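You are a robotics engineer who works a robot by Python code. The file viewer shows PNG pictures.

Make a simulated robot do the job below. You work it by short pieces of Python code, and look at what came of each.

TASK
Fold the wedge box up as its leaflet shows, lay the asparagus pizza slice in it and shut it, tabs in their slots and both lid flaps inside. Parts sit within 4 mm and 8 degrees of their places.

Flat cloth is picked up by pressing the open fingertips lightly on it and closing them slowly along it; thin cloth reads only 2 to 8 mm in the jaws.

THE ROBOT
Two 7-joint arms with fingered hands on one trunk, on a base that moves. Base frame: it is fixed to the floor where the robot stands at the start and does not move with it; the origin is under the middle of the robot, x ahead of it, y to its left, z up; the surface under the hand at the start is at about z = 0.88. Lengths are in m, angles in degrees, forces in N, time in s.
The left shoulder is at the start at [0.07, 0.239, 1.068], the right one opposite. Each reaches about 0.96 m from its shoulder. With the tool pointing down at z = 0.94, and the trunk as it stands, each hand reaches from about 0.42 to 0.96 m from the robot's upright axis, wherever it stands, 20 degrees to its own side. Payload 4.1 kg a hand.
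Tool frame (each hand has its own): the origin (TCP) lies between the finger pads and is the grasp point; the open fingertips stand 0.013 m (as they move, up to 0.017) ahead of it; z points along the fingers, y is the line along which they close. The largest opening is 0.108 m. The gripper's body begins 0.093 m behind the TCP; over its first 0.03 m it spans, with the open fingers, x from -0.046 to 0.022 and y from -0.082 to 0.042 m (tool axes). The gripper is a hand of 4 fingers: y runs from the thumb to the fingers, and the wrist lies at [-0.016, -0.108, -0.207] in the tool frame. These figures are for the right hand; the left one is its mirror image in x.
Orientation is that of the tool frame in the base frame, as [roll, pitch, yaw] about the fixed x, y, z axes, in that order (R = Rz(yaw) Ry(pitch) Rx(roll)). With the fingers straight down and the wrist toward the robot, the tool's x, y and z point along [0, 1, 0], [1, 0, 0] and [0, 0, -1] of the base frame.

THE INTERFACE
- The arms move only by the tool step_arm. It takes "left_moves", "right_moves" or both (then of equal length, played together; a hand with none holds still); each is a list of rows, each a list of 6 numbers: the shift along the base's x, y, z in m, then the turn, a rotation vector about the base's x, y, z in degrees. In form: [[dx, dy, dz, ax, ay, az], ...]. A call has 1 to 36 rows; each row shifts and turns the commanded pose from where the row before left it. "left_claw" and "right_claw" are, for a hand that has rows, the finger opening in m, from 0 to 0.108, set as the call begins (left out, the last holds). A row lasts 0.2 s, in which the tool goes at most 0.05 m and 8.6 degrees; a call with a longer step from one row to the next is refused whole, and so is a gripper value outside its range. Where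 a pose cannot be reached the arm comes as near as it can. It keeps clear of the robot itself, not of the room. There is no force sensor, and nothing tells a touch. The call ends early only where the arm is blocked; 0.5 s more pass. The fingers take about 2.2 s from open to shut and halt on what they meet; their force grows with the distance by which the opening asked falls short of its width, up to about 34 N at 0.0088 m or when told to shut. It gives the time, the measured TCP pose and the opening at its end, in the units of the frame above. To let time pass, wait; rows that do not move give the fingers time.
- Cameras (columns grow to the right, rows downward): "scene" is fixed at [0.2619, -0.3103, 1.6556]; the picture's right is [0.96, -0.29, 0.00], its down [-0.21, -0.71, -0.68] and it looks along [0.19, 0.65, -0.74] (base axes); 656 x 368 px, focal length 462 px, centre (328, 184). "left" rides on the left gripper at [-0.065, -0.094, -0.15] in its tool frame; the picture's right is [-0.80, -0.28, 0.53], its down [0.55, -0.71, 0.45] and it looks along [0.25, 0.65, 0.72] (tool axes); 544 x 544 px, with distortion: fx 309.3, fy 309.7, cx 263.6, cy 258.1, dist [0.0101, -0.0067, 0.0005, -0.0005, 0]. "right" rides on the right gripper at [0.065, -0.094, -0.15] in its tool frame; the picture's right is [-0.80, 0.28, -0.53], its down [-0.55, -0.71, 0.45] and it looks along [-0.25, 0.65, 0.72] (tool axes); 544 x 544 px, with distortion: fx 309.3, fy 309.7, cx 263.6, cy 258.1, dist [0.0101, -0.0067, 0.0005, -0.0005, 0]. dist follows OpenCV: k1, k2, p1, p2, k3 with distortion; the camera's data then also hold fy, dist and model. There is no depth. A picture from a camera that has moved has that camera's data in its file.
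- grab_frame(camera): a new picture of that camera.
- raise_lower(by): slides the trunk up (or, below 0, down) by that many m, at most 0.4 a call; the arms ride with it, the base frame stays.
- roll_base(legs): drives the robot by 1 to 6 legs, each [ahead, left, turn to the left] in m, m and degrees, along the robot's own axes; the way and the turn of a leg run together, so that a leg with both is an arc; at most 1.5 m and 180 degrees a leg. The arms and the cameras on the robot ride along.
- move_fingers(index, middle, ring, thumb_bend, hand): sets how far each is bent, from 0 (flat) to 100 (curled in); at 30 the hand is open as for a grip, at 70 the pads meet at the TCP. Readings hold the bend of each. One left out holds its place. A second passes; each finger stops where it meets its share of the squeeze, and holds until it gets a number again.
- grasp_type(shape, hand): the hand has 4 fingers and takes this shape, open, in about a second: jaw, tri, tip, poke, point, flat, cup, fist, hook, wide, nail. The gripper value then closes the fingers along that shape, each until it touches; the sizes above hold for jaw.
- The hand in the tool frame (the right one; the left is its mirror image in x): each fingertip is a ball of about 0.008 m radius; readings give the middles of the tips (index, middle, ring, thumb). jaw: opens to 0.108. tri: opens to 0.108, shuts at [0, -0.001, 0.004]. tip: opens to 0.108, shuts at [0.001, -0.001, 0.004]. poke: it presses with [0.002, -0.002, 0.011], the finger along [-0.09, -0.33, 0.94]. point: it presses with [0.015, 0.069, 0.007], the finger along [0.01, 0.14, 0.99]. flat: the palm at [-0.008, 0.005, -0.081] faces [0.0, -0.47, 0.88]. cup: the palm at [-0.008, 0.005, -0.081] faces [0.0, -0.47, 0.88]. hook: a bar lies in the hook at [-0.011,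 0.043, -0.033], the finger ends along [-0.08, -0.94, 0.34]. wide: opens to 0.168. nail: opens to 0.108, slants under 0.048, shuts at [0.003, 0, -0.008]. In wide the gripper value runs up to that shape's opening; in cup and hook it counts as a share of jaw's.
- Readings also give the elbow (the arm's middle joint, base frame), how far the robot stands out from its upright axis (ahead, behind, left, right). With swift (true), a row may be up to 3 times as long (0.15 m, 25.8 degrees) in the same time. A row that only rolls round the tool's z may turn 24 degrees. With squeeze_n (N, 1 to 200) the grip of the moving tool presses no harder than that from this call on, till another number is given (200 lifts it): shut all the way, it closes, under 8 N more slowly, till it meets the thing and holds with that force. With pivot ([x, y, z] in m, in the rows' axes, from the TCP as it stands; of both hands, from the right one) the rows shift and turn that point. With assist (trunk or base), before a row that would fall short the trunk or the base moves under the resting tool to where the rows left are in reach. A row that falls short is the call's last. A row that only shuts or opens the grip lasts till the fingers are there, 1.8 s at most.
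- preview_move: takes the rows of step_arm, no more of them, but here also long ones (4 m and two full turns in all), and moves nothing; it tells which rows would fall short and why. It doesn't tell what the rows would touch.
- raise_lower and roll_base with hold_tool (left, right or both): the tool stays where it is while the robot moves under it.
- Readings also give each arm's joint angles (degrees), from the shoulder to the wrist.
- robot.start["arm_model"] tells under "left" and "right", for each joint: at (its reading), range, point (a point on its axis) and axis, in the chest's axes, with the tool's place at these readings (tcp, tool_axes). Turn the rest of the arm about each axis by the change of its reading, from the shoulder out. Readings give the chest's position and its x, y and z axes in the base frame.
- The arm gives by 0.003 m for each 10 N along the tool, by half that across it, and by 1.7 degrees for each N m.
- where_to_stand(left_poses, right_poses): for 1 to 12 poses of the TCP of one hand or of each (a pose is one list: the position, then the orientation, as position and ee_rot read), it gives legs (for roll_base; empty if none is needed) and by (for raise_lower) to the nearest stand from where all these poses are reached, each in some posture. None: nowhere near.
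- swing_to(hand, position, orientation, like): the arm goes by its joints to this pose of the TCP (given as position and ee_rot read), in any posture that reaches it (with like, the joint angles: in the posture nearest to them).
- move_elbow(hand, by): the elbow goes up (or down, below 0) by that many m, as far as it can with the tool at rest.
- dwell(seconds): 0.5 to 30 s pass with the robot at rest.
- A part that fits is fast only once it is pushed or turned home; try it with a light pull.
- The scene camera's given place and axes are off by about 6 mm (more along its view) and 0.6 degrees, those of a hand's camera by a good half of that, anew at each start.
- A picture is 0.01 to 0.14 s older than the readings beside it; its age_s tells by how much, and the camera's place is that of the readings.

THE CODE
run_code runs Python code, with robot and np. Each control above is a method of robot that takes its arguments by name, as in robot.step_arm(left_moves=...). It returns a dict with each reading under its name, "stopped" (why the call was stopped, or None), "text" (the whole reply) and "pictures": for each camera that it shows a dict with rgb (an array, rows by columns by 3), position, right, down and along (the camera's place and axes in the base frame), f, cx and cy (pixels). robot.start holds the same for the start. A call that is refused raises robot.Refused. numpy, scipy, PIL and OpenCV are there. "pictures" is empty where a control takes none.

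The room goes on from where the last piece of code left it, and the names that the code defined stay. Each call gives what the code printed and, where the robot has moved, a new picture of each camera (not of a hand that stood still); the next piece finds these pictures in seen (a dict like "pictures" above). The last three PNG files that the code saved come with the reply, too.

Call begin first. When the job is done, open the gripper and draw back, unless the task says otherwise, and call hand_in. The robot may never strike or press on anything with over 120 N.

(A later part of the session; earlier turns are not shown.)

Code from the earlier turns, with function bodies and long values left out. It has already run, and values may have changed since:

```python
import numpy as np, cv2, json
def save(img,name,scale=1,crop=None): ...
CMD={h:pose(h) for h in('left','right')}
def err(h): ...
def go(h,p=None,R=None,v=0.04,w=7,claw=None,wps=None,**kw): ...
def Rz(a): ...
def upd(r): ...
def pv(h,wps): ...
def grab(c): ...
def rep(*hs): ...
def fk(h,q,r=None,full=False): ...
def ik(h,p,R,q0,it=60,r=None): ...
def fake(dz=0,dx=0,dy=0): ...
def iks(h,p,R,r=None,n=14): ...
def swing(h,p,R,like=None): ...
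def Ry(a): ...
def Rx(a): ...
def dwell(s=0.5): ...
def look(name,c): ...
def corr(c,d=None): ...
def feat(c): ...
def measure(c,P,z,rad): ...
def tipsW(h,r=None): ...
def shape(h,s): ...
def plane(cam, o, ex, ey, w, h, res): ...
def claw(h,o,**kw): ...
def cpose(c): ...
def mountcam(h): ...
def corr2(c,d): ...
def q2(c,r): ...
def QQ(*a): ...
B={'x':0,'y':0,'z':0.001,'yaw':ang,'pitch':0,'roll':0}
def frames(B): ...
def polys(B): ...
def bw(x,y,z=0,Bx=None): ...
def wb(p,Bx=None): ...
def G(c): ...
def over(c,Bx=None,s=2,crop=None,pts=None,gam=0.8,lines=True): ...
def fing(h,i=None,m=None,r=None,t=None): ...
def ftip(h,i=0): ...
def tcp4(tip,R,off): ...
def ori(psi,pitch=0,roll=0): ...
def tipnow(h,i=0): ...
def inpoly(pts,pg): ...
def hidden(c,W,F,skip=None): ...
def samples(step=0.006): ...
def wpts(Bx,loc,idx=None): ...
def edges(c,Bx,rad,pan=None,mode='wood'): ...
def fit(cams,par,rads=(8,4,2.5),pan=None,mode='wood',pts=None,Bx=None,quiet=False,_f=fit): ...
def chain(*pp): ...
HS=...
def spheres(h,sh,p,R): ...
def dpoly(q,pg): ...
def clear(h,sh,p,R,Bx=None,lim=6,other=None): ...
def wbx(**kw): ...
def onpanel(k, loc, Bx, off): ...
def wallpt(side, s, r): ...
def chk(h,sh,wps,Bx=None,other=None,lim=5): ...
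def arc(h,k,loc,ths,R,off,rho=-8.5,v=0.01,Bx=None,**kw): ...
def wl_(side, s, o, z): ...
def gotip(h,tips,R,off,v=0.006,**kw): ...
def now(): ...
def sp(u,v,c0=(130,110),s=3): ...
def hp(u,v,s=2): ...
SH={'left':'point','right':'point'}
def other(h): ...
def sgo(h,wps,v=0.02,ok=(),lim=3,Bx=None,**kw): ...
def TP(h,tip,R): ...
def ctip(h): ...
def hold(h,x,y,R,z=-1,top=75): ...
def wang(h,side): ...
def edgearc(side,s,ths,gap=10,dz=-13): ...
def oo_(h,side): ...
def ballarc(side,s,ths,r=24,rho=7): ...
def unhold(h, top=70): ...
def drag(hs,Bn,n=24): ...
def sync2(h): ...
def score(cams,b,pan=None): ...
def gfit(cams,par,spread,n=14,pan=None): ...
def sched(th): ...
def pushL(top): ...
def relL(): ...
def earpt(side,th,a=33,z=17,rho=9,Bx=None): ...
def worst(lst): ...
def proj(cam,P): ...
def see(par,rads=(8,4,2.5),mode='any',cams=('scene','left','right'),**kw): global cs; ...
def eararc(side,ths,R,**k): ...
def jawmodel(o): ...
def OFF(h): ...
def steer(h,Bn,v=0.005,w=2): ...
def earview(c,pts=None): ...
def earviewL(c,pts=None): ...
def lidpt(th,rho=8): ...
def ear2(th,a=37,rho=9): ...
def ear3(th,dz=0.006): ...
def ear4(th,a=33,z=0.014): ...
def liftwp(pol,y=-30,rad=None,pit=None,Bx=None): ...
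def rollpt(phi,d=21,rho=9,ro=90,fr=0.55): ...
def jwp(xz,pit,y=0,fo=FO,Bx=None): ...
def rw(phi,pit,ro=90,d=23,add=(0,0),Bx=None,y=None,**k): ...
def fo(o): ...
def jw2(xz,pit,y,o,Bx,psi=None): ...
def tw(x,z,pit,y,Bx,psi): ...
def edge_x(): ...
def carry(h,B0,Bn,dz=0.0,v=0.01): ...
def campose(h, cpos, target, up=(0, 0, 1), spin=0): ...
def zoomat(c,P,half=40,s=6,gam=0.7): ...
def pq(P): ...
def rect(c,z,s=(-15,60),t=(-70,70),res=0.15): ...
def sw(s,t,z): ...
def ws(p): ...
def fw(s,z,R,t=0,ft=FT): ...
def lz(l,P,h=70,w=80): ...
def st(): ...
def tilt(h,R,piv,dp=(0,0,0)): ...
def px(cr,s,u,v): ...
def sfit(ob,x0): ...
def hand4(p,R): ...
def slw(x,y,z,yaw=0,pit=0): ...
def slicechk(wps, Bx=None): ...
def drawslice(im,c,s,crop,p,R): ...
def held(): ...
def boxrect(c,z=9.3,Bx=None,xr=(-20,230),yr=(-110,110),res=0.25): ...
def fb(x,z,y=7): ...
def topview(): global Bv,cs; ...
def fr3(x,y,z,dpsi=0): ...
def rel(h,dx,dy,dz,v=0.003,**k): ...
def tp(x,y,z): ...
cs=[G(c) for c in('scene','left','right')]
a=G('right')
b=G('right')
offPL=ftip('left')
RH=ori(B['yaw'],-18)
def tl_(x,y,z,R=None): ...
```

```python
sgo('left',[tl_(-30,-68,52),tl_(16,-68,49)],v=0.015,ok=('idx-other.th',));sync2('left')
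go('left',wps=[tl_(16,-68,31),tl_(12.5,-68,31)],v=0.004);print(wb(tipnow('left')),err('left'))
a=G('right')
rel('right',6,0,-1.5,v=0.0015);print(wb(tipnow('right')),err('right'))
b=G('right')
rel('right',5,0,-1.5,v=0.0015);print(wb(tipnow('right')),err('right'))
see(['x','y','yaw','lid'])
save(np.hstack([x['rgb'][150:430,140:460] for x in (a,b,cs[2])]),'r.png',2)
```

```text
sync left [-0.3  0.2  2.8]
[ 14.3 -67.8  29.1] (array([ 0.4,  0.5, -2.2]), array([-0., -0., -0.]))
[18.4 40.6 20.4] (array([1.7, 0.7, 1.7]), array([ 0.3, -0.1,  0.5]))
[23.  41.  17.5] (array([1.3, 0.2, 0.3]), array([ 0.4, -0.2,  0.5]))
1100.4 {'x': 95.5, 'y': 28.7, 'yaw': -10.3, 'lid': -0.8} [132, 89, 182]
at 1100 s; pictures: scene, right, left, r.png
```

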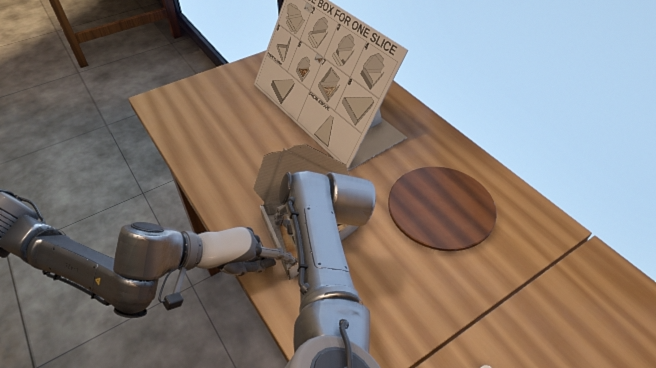

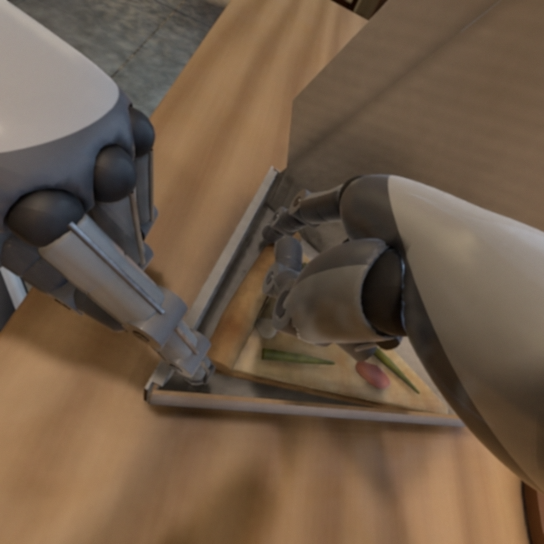

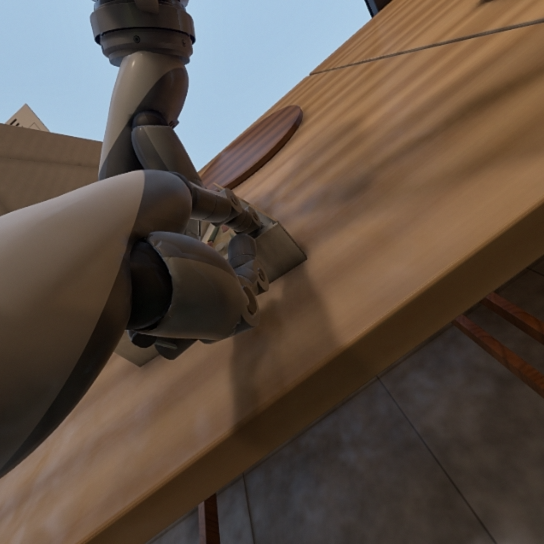

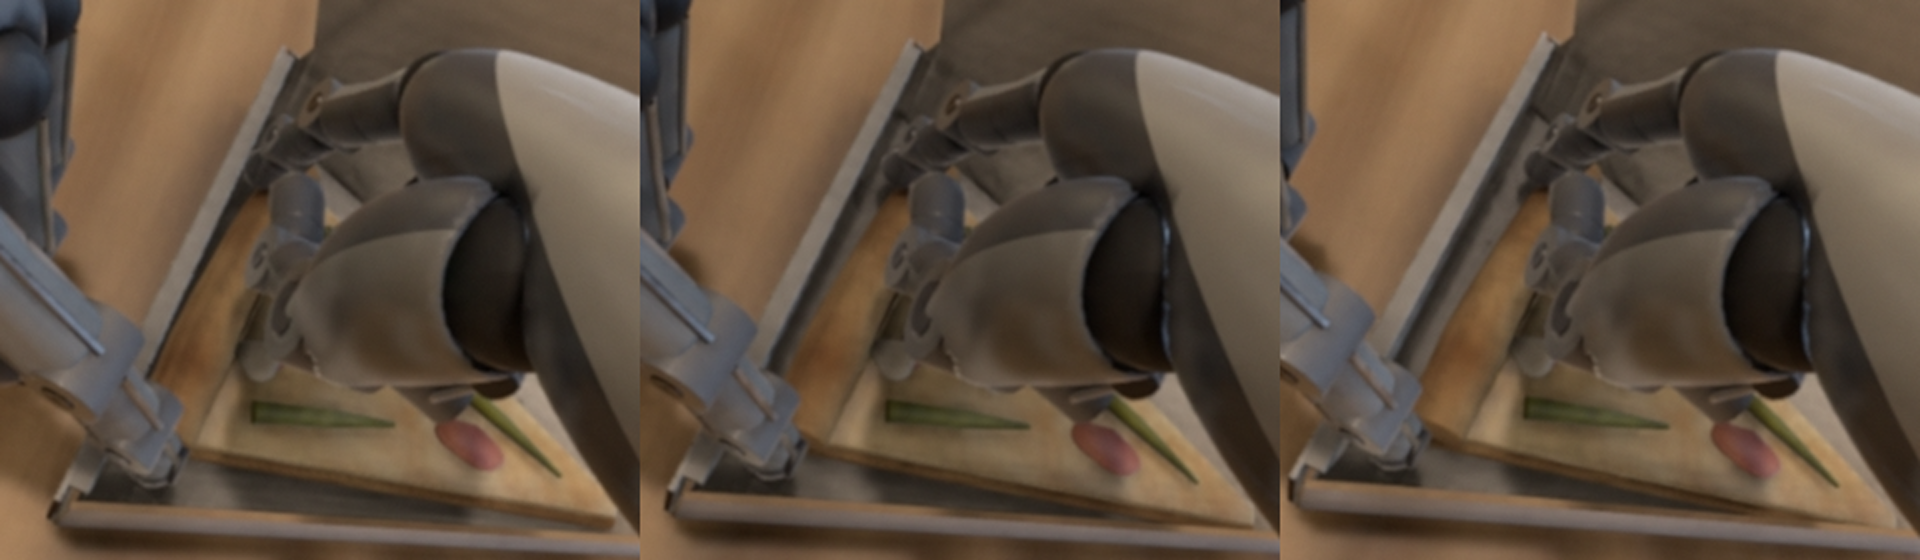

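```python
rel('right',-3,0,3,v=0.003);rel('right',0,0,35,v=0.008)
rel('left',3,0,0);rel('left',0,0,20,v=0.006);rel('left',-50,0,5,v=0.015)
RP=Rz(B['yaw'])@Ry(8)@ori(88,4)
sgo('right',[tp(22,-35,58)],v=0.015)
RH=ori(B['yaw'],-10)
sgo('left',[tl_(-35,25,58),tl_(17,25,50)],v=0.015)
see(['x','y','yaw','lid'])
go('left',wps=[tl_(16,25,31),tl_(13,25,31)],v=0.004);print(wb(tipnow('left')),err('left'))
see(['x','y','yaw','lid'])
Bv=dict(B);fit([cs[1]],['x','y','yaw'],rads=(8,4,2.5),mode='any',Bx=Bv)
save(np.hstack([boxrect(cs[1],9.3,Bv,res=0.3),boxrect(cs[2],9.3,res=0.3)]),'o.png')
```

```text
1111.0 {'x': 97.9, 'y': 29.8, 'yaw': -10.8, 'lid': -0.8} [142, 165, 154]
[13.1 27.8 27.1] (array([-0.1,  2.2, -2.8]), array([ 0.1,  0.3, -0.1]))
1112.4 {'x': 98.0, 'y': 31.8, 'yaw': -11.1, 'lid': -1.0} [142, 141, 119]
{'x': 94.7, 'y': 31.8, 'yaw': -11.0} [141]
at 1112 s; pictures: scene, right, left, o.png
```

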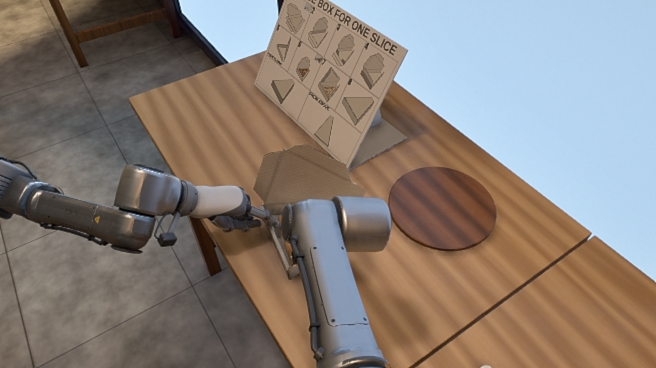

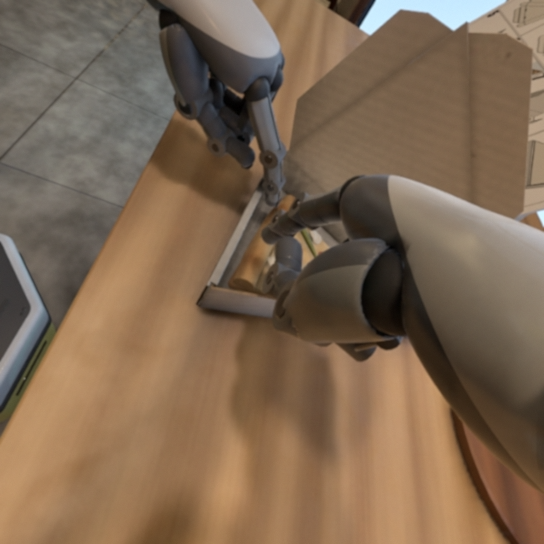

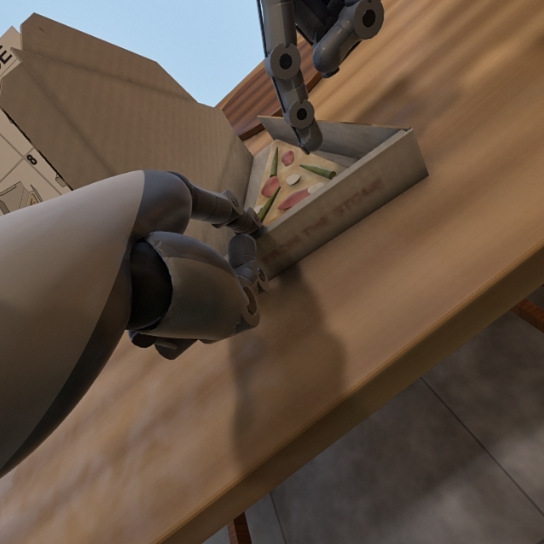

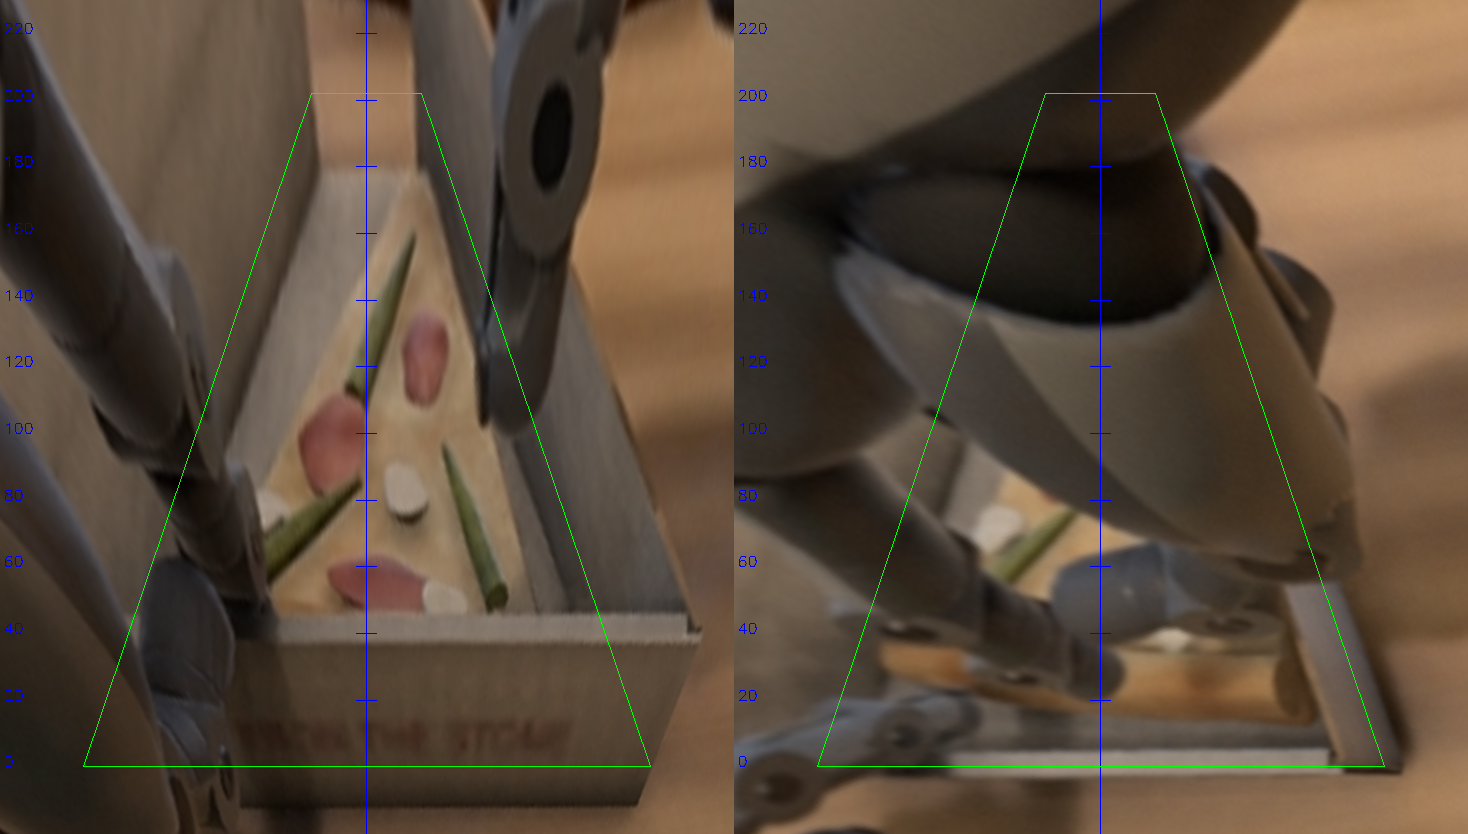

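```python
RP=Rz(B['yaw'])@Ry(10)@ori(88,4)
w=[tp(17,-47,50),tp(14,-47,32),tp(11.5,-47,30),tp(11.5,-47,23)]
print(chk('right','point',w,None,other('right'),6))
go('right',wps=w[:2],v=0.006);print(wb(tipnow('right')),err('right'))
go('right',wps=w[2:],v=0.002);print(wb(tipnow('right')),err('right'))
a=boxrect(G('left'),9.3,Bv,res=0.3)
rel('right',7,0,-3,v=0.0015);print(wb(tipnow('right')),err('right'))
cs=[G(c) for c in('scene','left','right')]
fit([cs[1]],['x','y','yaw'],rads=(8,4,2.5),mode='any',Bx=Bv)
save(np.hstack([a,boxrect(cs[1],9.3,Bv,res=0.3)]),'o.png')
```

```text
{'idx-rs': 1.0, 'idx-ri': -1.0, 'idx-er': 3.0, 'idx-ro': 4.0}
[ 17.4 -47.4  30.4] (array([ 2.5, -0.1, -1.5]), array([-0.3, -0.1,  0.4]))
[ 14.4 -48.5  22.5] (array([ 1.6, -1. , -0.4]), array([-0.3, -0.1,  0.2]))
[ 19.4 -47.9  22. ] (array([ 1.6, -1.5,  0.5]), array([ 0. , -0.1,  0.3]))
{'x': 96.0, 'y': 31.3, 'yaw': -10.9} [146]
at 1117 s; pictures: scene, right, o.png
```

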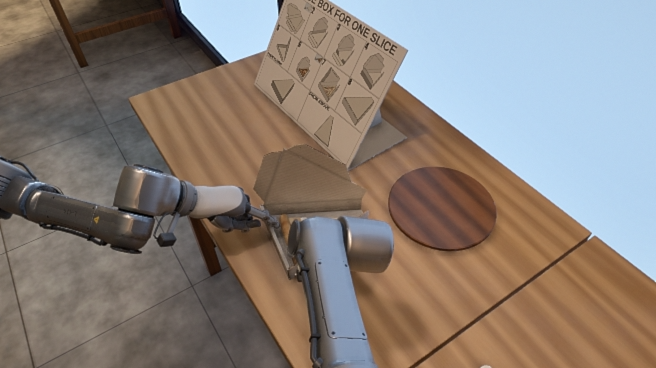

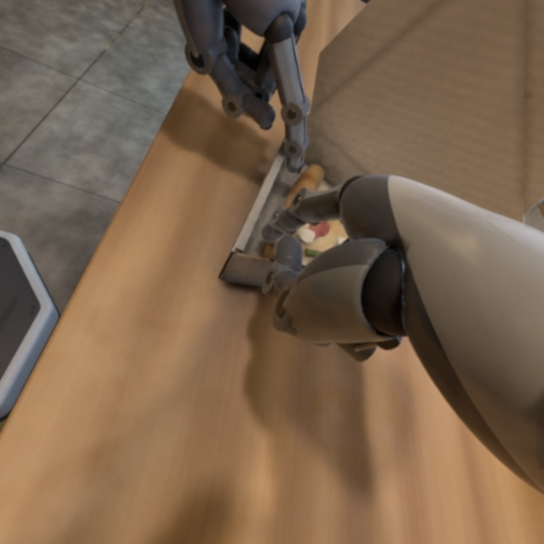

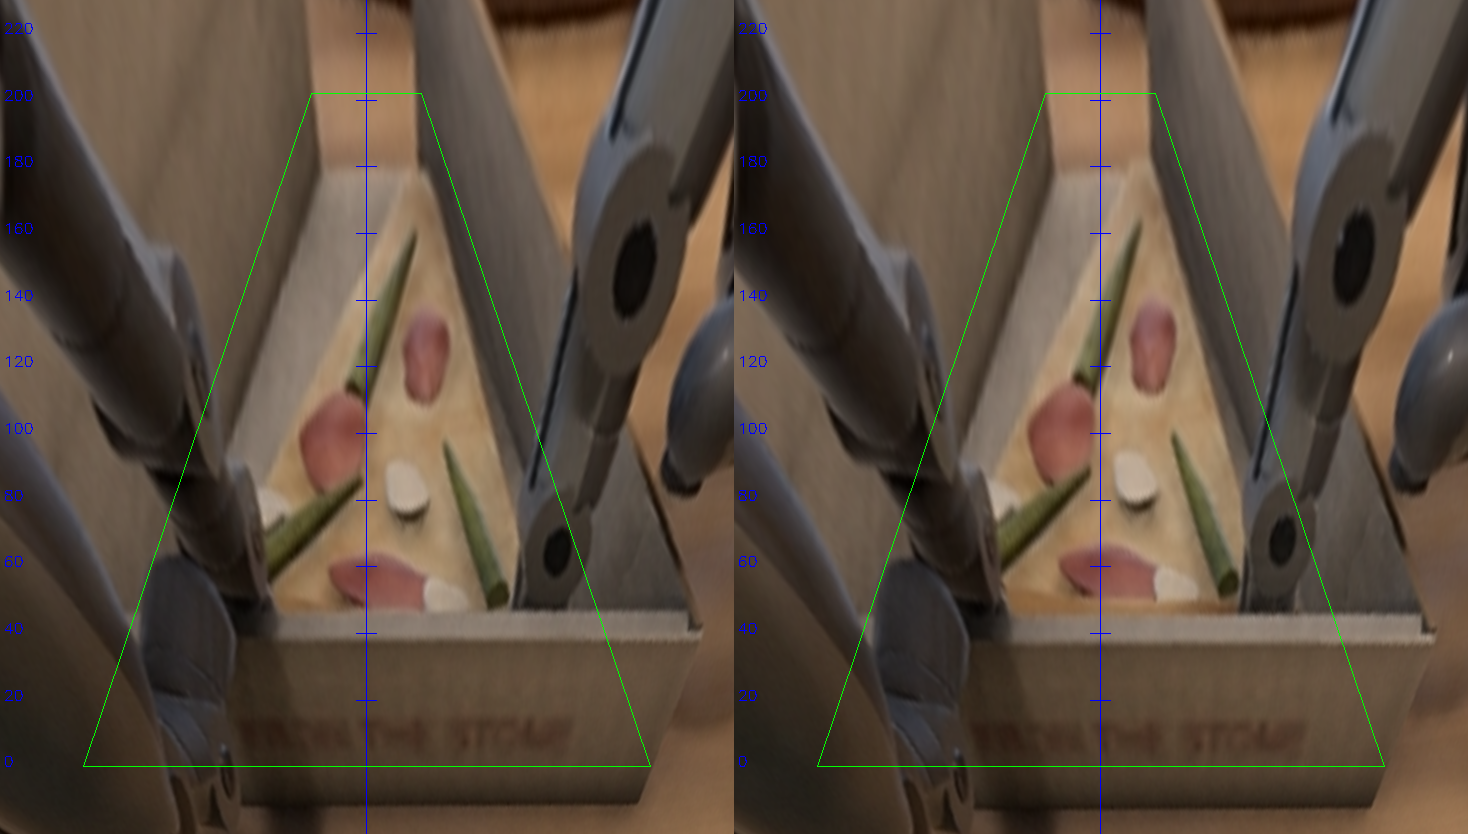

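```python
import inspect
print(SH,HS.keys())
rep()
cs=[G(c) for c in('scene','left','right')]
save(np.hstack([cs[1]['rgb'],cs[2]['rgb']]),'a.png',1.5)
save(cs[0]['rgb'],'s.png',2)
```

```text
{'left': 'point', 'right': 'point'} dict_keys(['point', 'i0', 'poke', 'jaw0', 'jaw10', 'jaw20', 'jaw30', 'jaw40', 'jaw50', 'jaw60', 'jaw80', 'jaw108', 'tri20', 'tip70', 'f3'])
left [53.1 80.2 16.7] [170.2  -0.   79.6] open 0.0 err [-0.3  1.9 -2.4] [ 0.   0.2 -0.1] q [7.2, 24.8, -49.6, 116.8, -13.4, -68.9, 50.3]
right [108.3 -88.6  23.2] [-175.7   -9.9  167.2] open 0.1039 err [ 1.6 -1.5  0.5] [ 0.  -0.1  0.3] q [51.6, 41.2, -70.1, 97.6, 81.9, -50.8, -17.2]
at 1117 s; pictures: a.png, s.png
```

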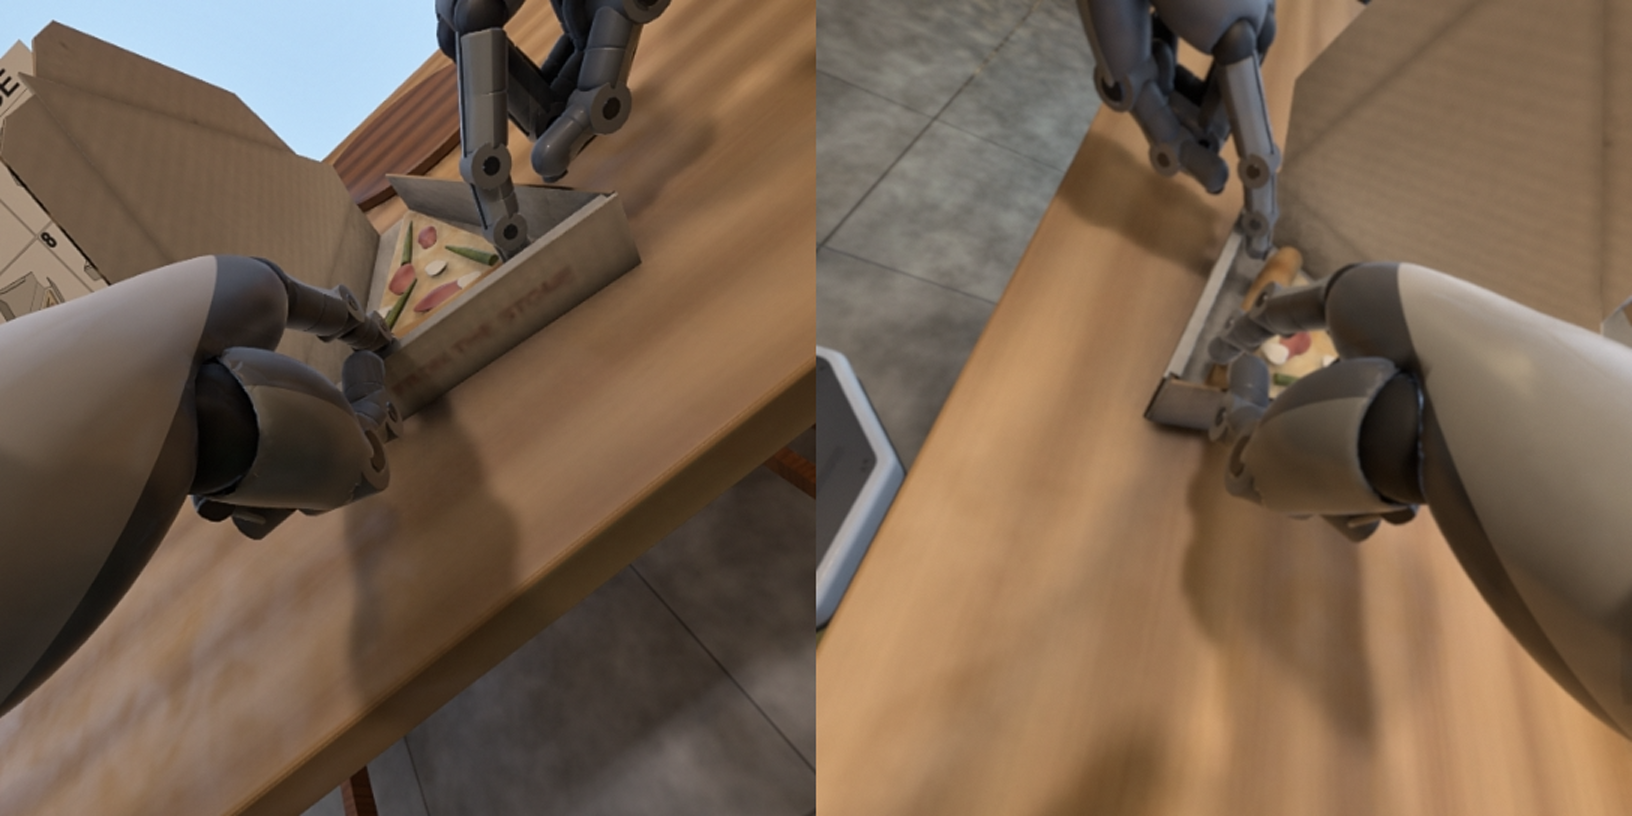

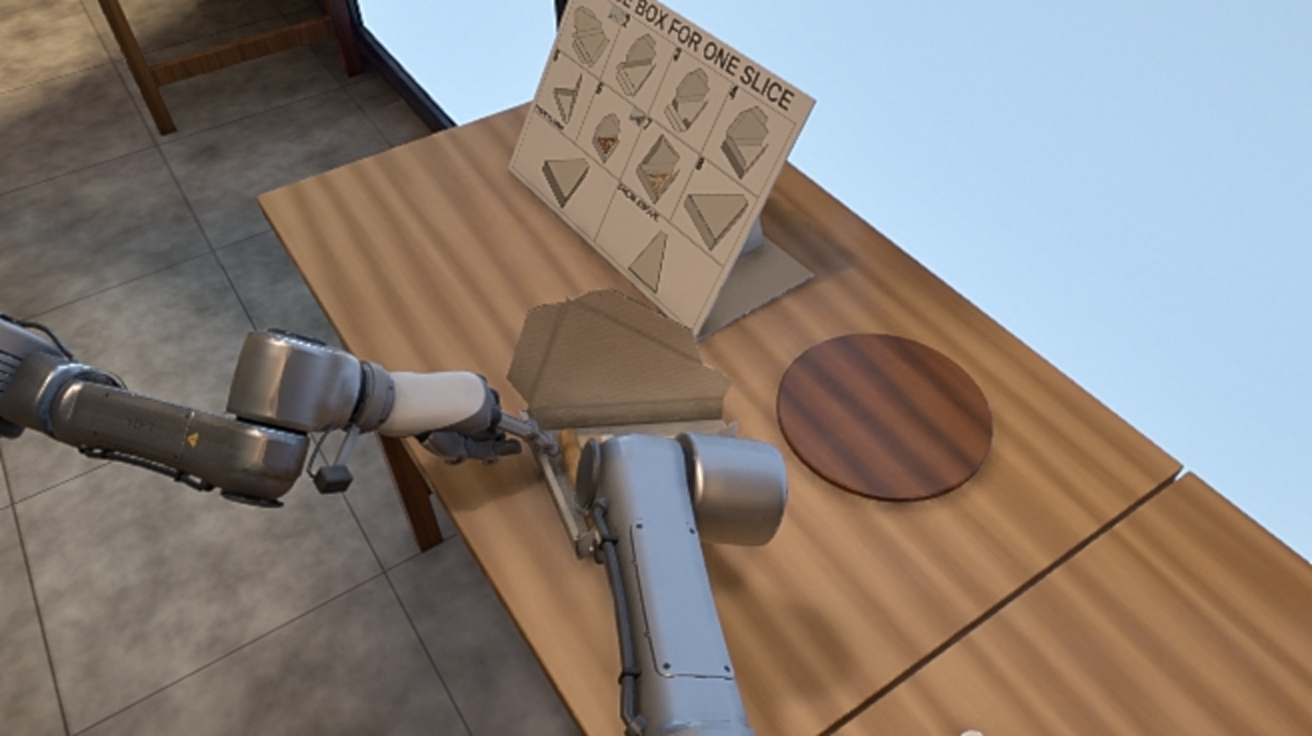

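```python
rel('right',-3,0,3,v=0.004); rel('right',0,0,35,v=0.015)
print(wb(tipnow('right')),wb(tipnow('left')))
topview()
print(Bv)
```

```text
[ 16.2 -46.5  57.6] [13.1 25.5 27.3]
{'x': 96.7, 'y': 29.9, 'yaw': -10.7, 'lid': -1.3} [230, 154, 102]
{'x': 96.6, 'y': 29.5, 'yaw': -10.6} [98]
[ -9.2 -15.8 242.2]
{'x': 0.09660306830176892, 'y': 0.02946449730183588, 'z': -0.0008762921918655496, 'yaw': -10.63721672241219, 'pitch': -0.8608566234972322, 'roll': -0.5386368747546871, 'wr': 91.85132871634053, 'er': 109, 'wl': 90.7, 'el': 109, 'lid': -1.327188581394052, 'fs': 0, 'fr': 0, 'ro': 88.5, 'rs': 90, 'ri': 90}
at 1122 s; pictures: scene, right, left, o.png
```

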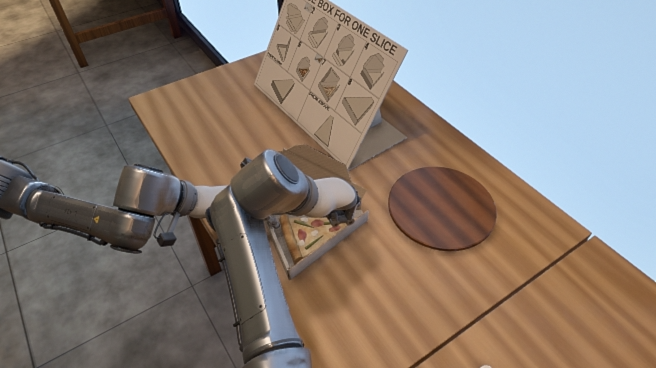

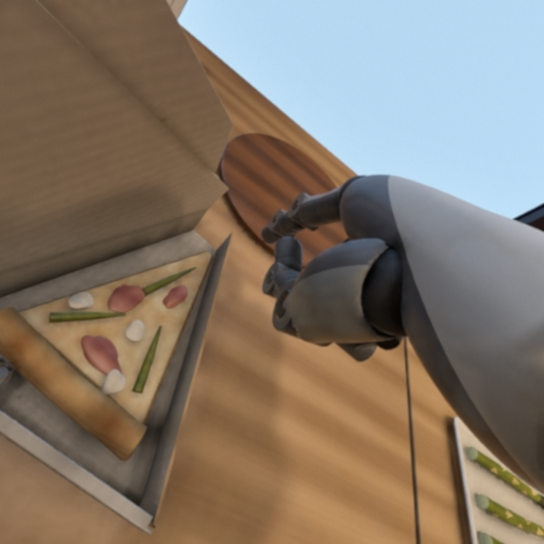

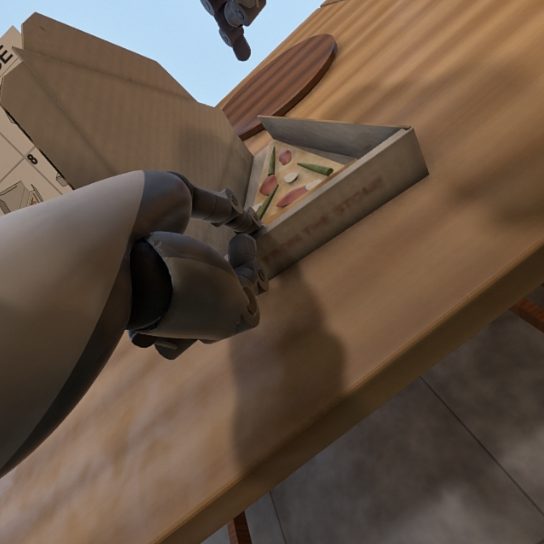

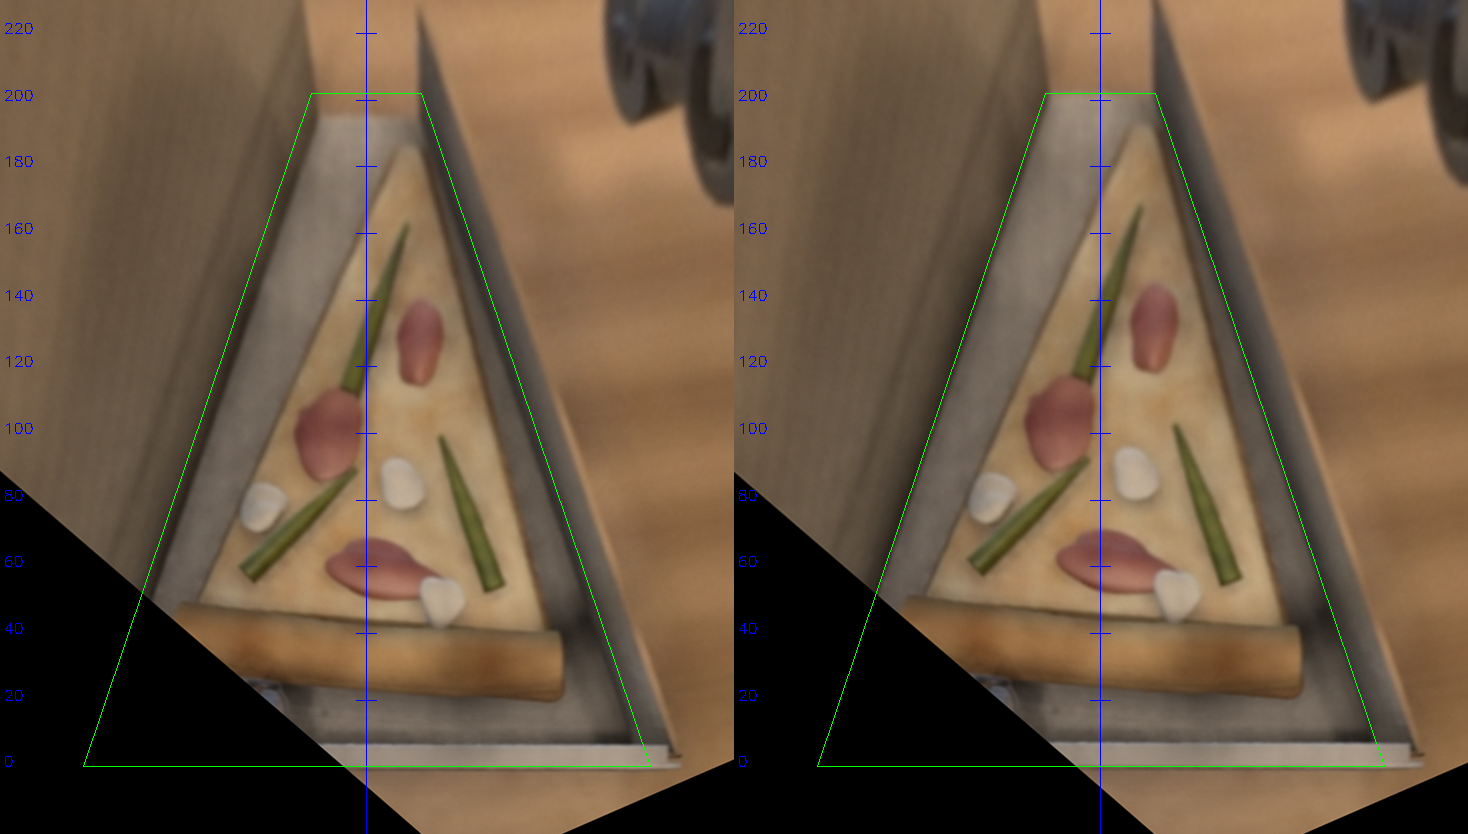

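```python
wps=[tp(16.5,-63,62),tp(16.5,-63,42)]
print(chk('right','point',wps+[tp(16,-63,16),tp(24,-63,16)],None,other('right')))
print(pv('right',wps))
sgo('right',wps,v=0.02,ok=('idx-rs','idx-ri'),lim=0)
print(wb(tipnow('right')),ftip('right'))
cs=[G(c) for c in('scene','left','right')]
save(np.hstack([over(cs[1],s=3,crop=(230,60,480,310),pts=[tipnow('right')]),over(cs[2],s=3,crop=(170,130,420,380),pts=[tipnow('right')])]),'a.png')
```

```text
{'idx-rs': 4.0, 'idx-ri': 3.0, 'idx-wr': 3.0}
every row is in reach
[ 18.2 -61.8  43.4] [ 0.0154  0.0684 -0.0001]
at 1125 s; pictures: scene, right, a.png
```

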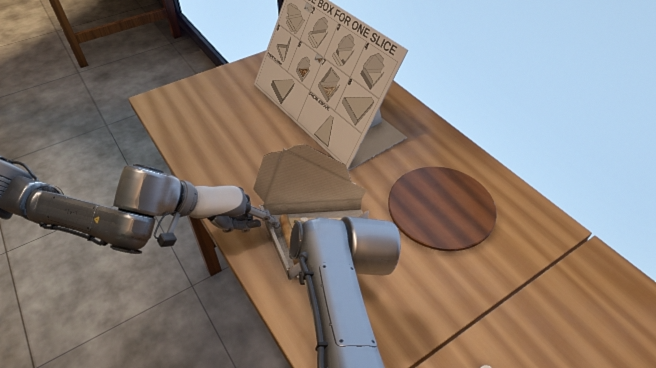

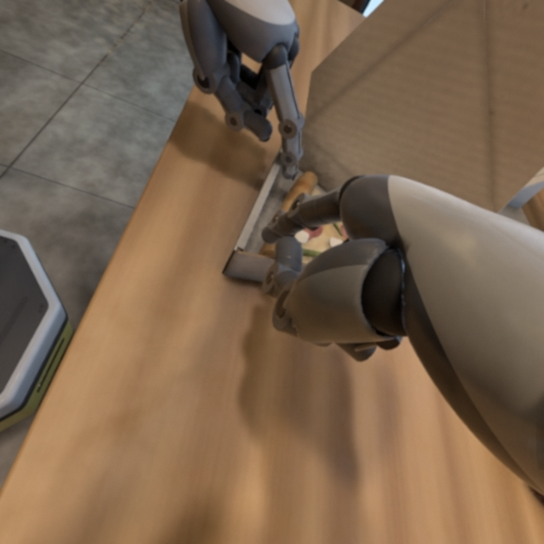

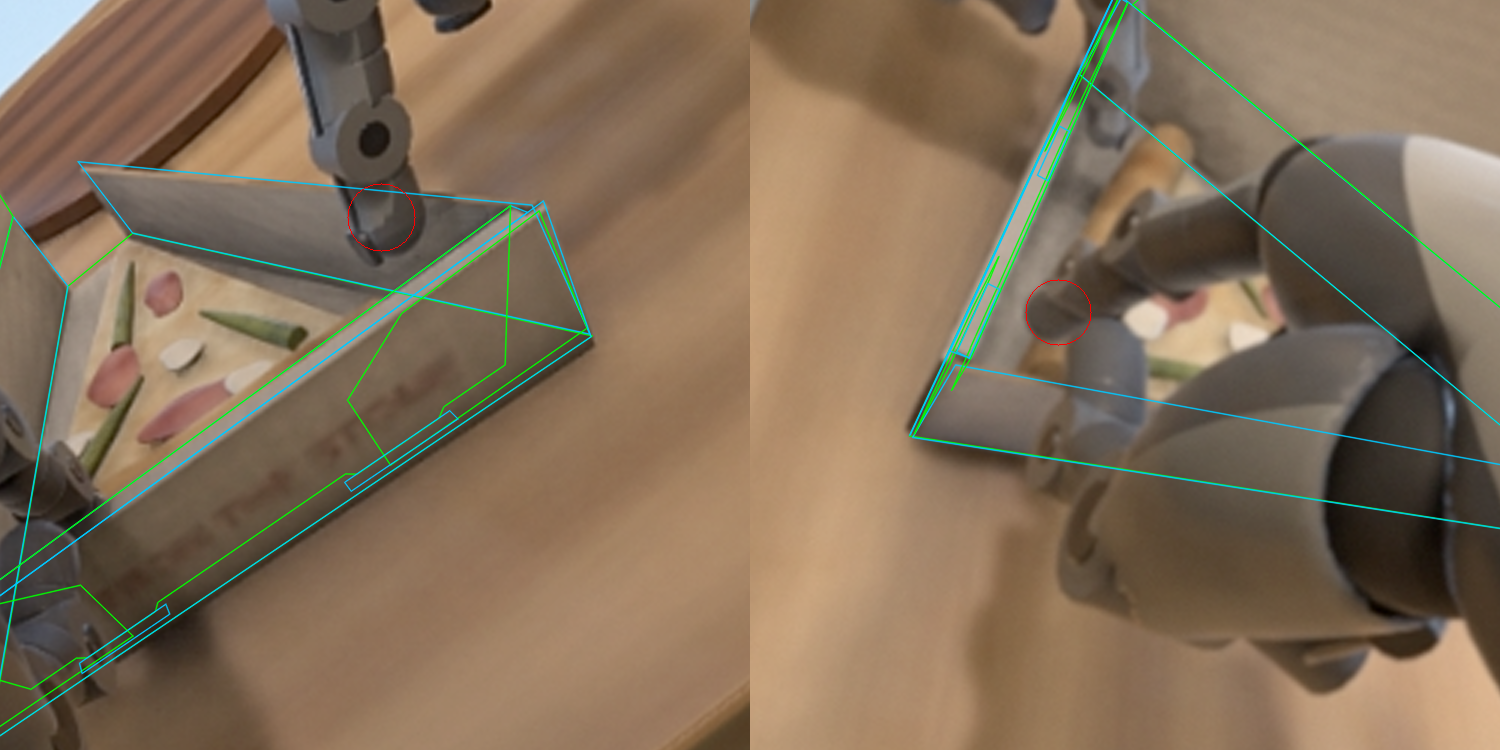

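```python
def slm(c=None):
    c=c or G('left');return boxrect(c,11,None,xr=(40,215),yr=(-70,70),res=0.3)
im0=slm()
rel('right',-3,-2.5,0,v=0.003)
for dz in(-12,-7,-6):
    rel('right',0,0,dz,v=0.003);print(wb(tipnow('right')),ftip('right'),err('right')[0])
im1=slm()
for dx in(4,3):
    rel('right',dx,0.5,0,v=0.0015);print(wb(tipnow('right')),ftip('right'),err('right')[0])
im2=slm()
save(np.hstack([im0,im1,im2]),'a.png')
```

```text
[ 14.  -66.   31.1] [ 0.0154  0.0684 -0.0001] [ 0.9 -1.4  0.8]
[ 14.2 -66.6  25.2] [ 0.0154  0.0684 -0.0001] [ 1.  -2.1  1.9]
[ 14.7 -65.5  18.3] [ 0.0154  0.0684 -0.0001] [ 1.7 -1.1  1. ]
[ 18.3 -64.3  18.8] [ 0.0154  0.0684 -0.0001] [ 1.5 -0.3  1.5]
[ 21.6 -65.   18.4] [ 0.0159  0.0677 -0.0011] [ 1.9 -1.  -0.1]
at 1131 s; pictures: scene, right, a.png
```

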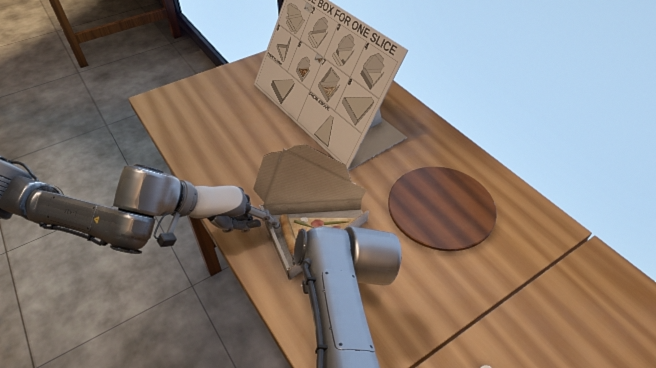

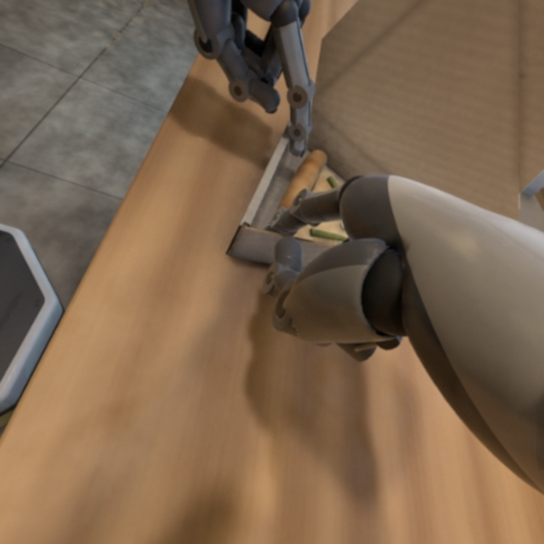

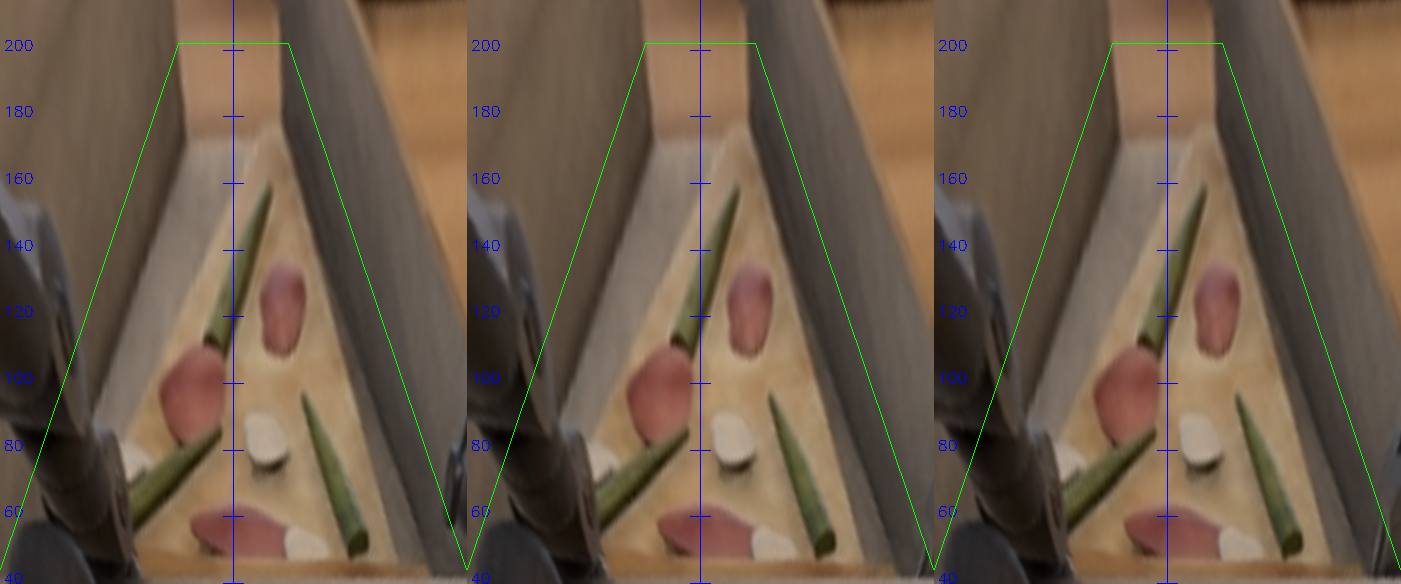

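```python
ims=[im2]
for d in((2,2,0),(2,1.5,0)):
    rel('right',*d,v=0.001);print(wb(tipnow('right')),ftip('right'),err('right')[0]);ims.append(slm())
save(np.hstack(ims),'a.png')
c=G('right');save(over(c,s=4,crop=(200,120,400,320),pts=[tipnow('right')],lines=False),'b.png')
```

```text
[ 24.4 -63.2  19.5] [ 0.0145  0.0676 -0.0001] [ 1.5 -1.   2.3]
[ 25.1 -62.3  17.5] [ 0.015   0.0677 -0.0003] [ 0.6 -1.5 -0. ]
at 1133 s; pictures: scene, right, a.png, b.png
```

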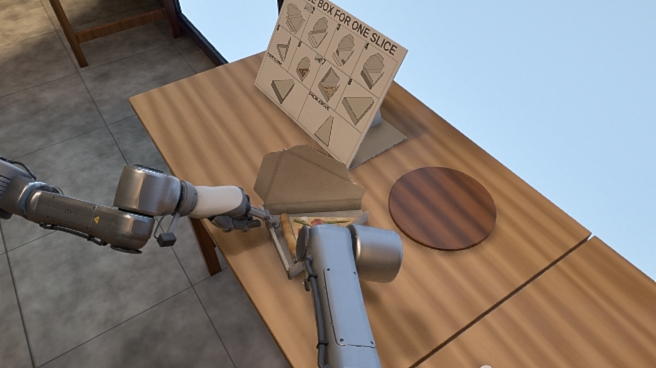

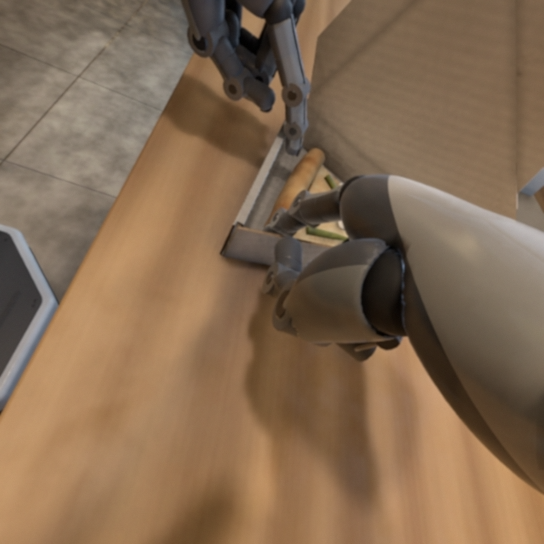

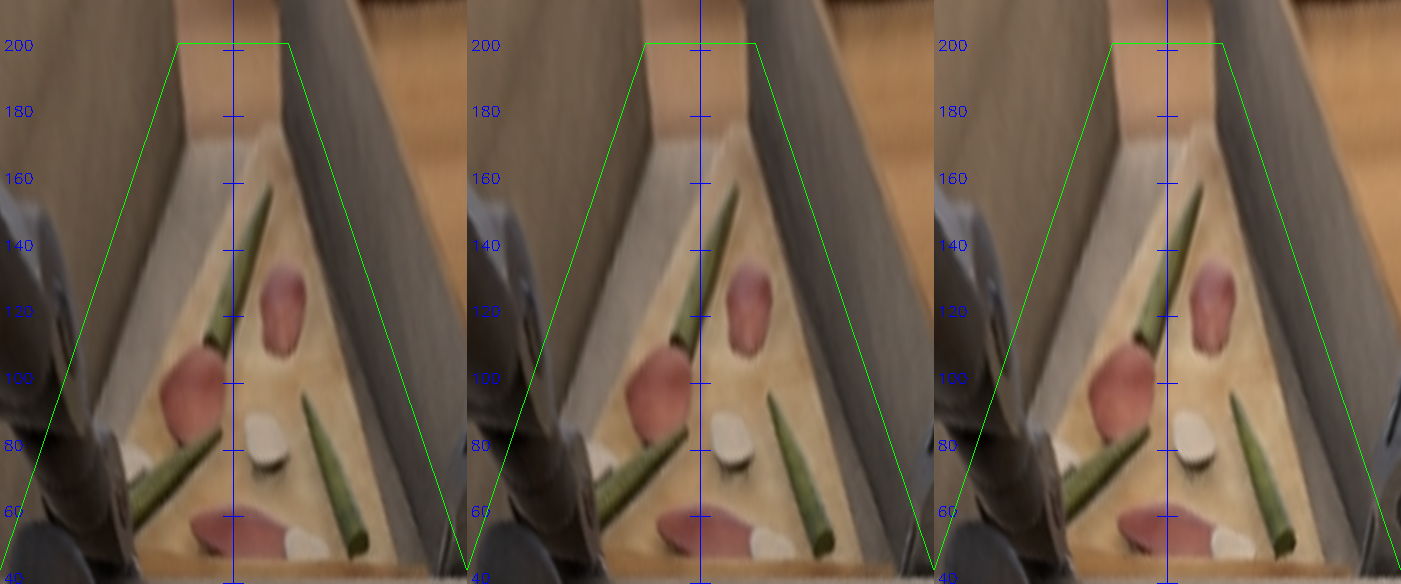

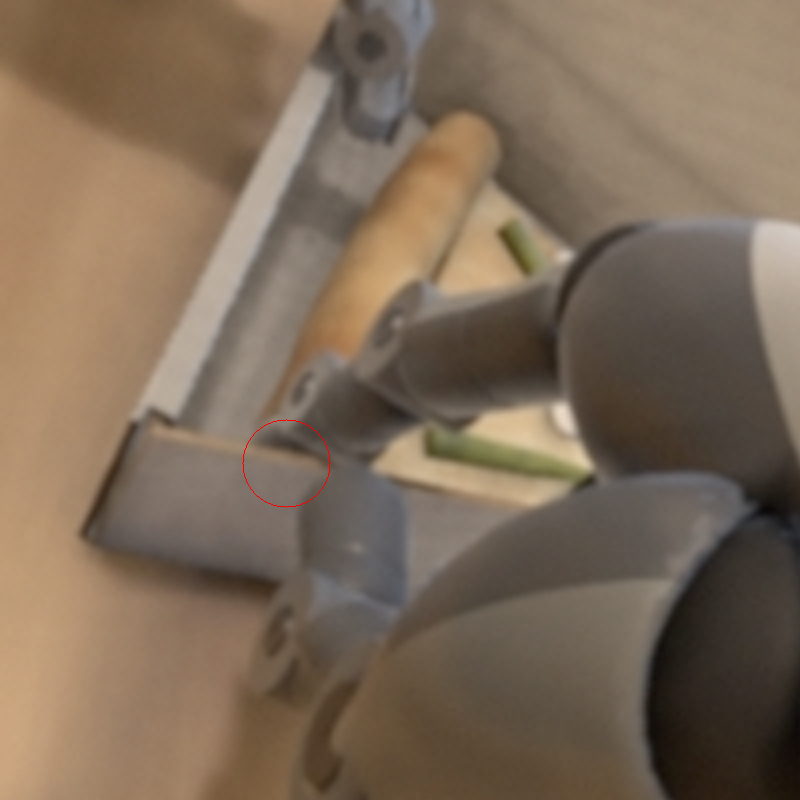

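```python
ims=[ims[-1]]
for d in((2,1.5,0),(1.5,0.8,0)):
    rel('right',*d,v=0.001);print(wb(tipnow('right')),ftip('right'),err('right')[0]);ims.append(slm())
save(np.hstack(ims),'a.png')
```

```text
[ 27.  -58.6  16.6] [0.0146 0.0678 0.0012] [0.7 0.7 0.7]
[ 28.7 -59.5  17.2] [0.0147 0.068  0.0003] [ 0.5 -1.2  0.4]
at 1134 s; pictures: scene, a.png
```

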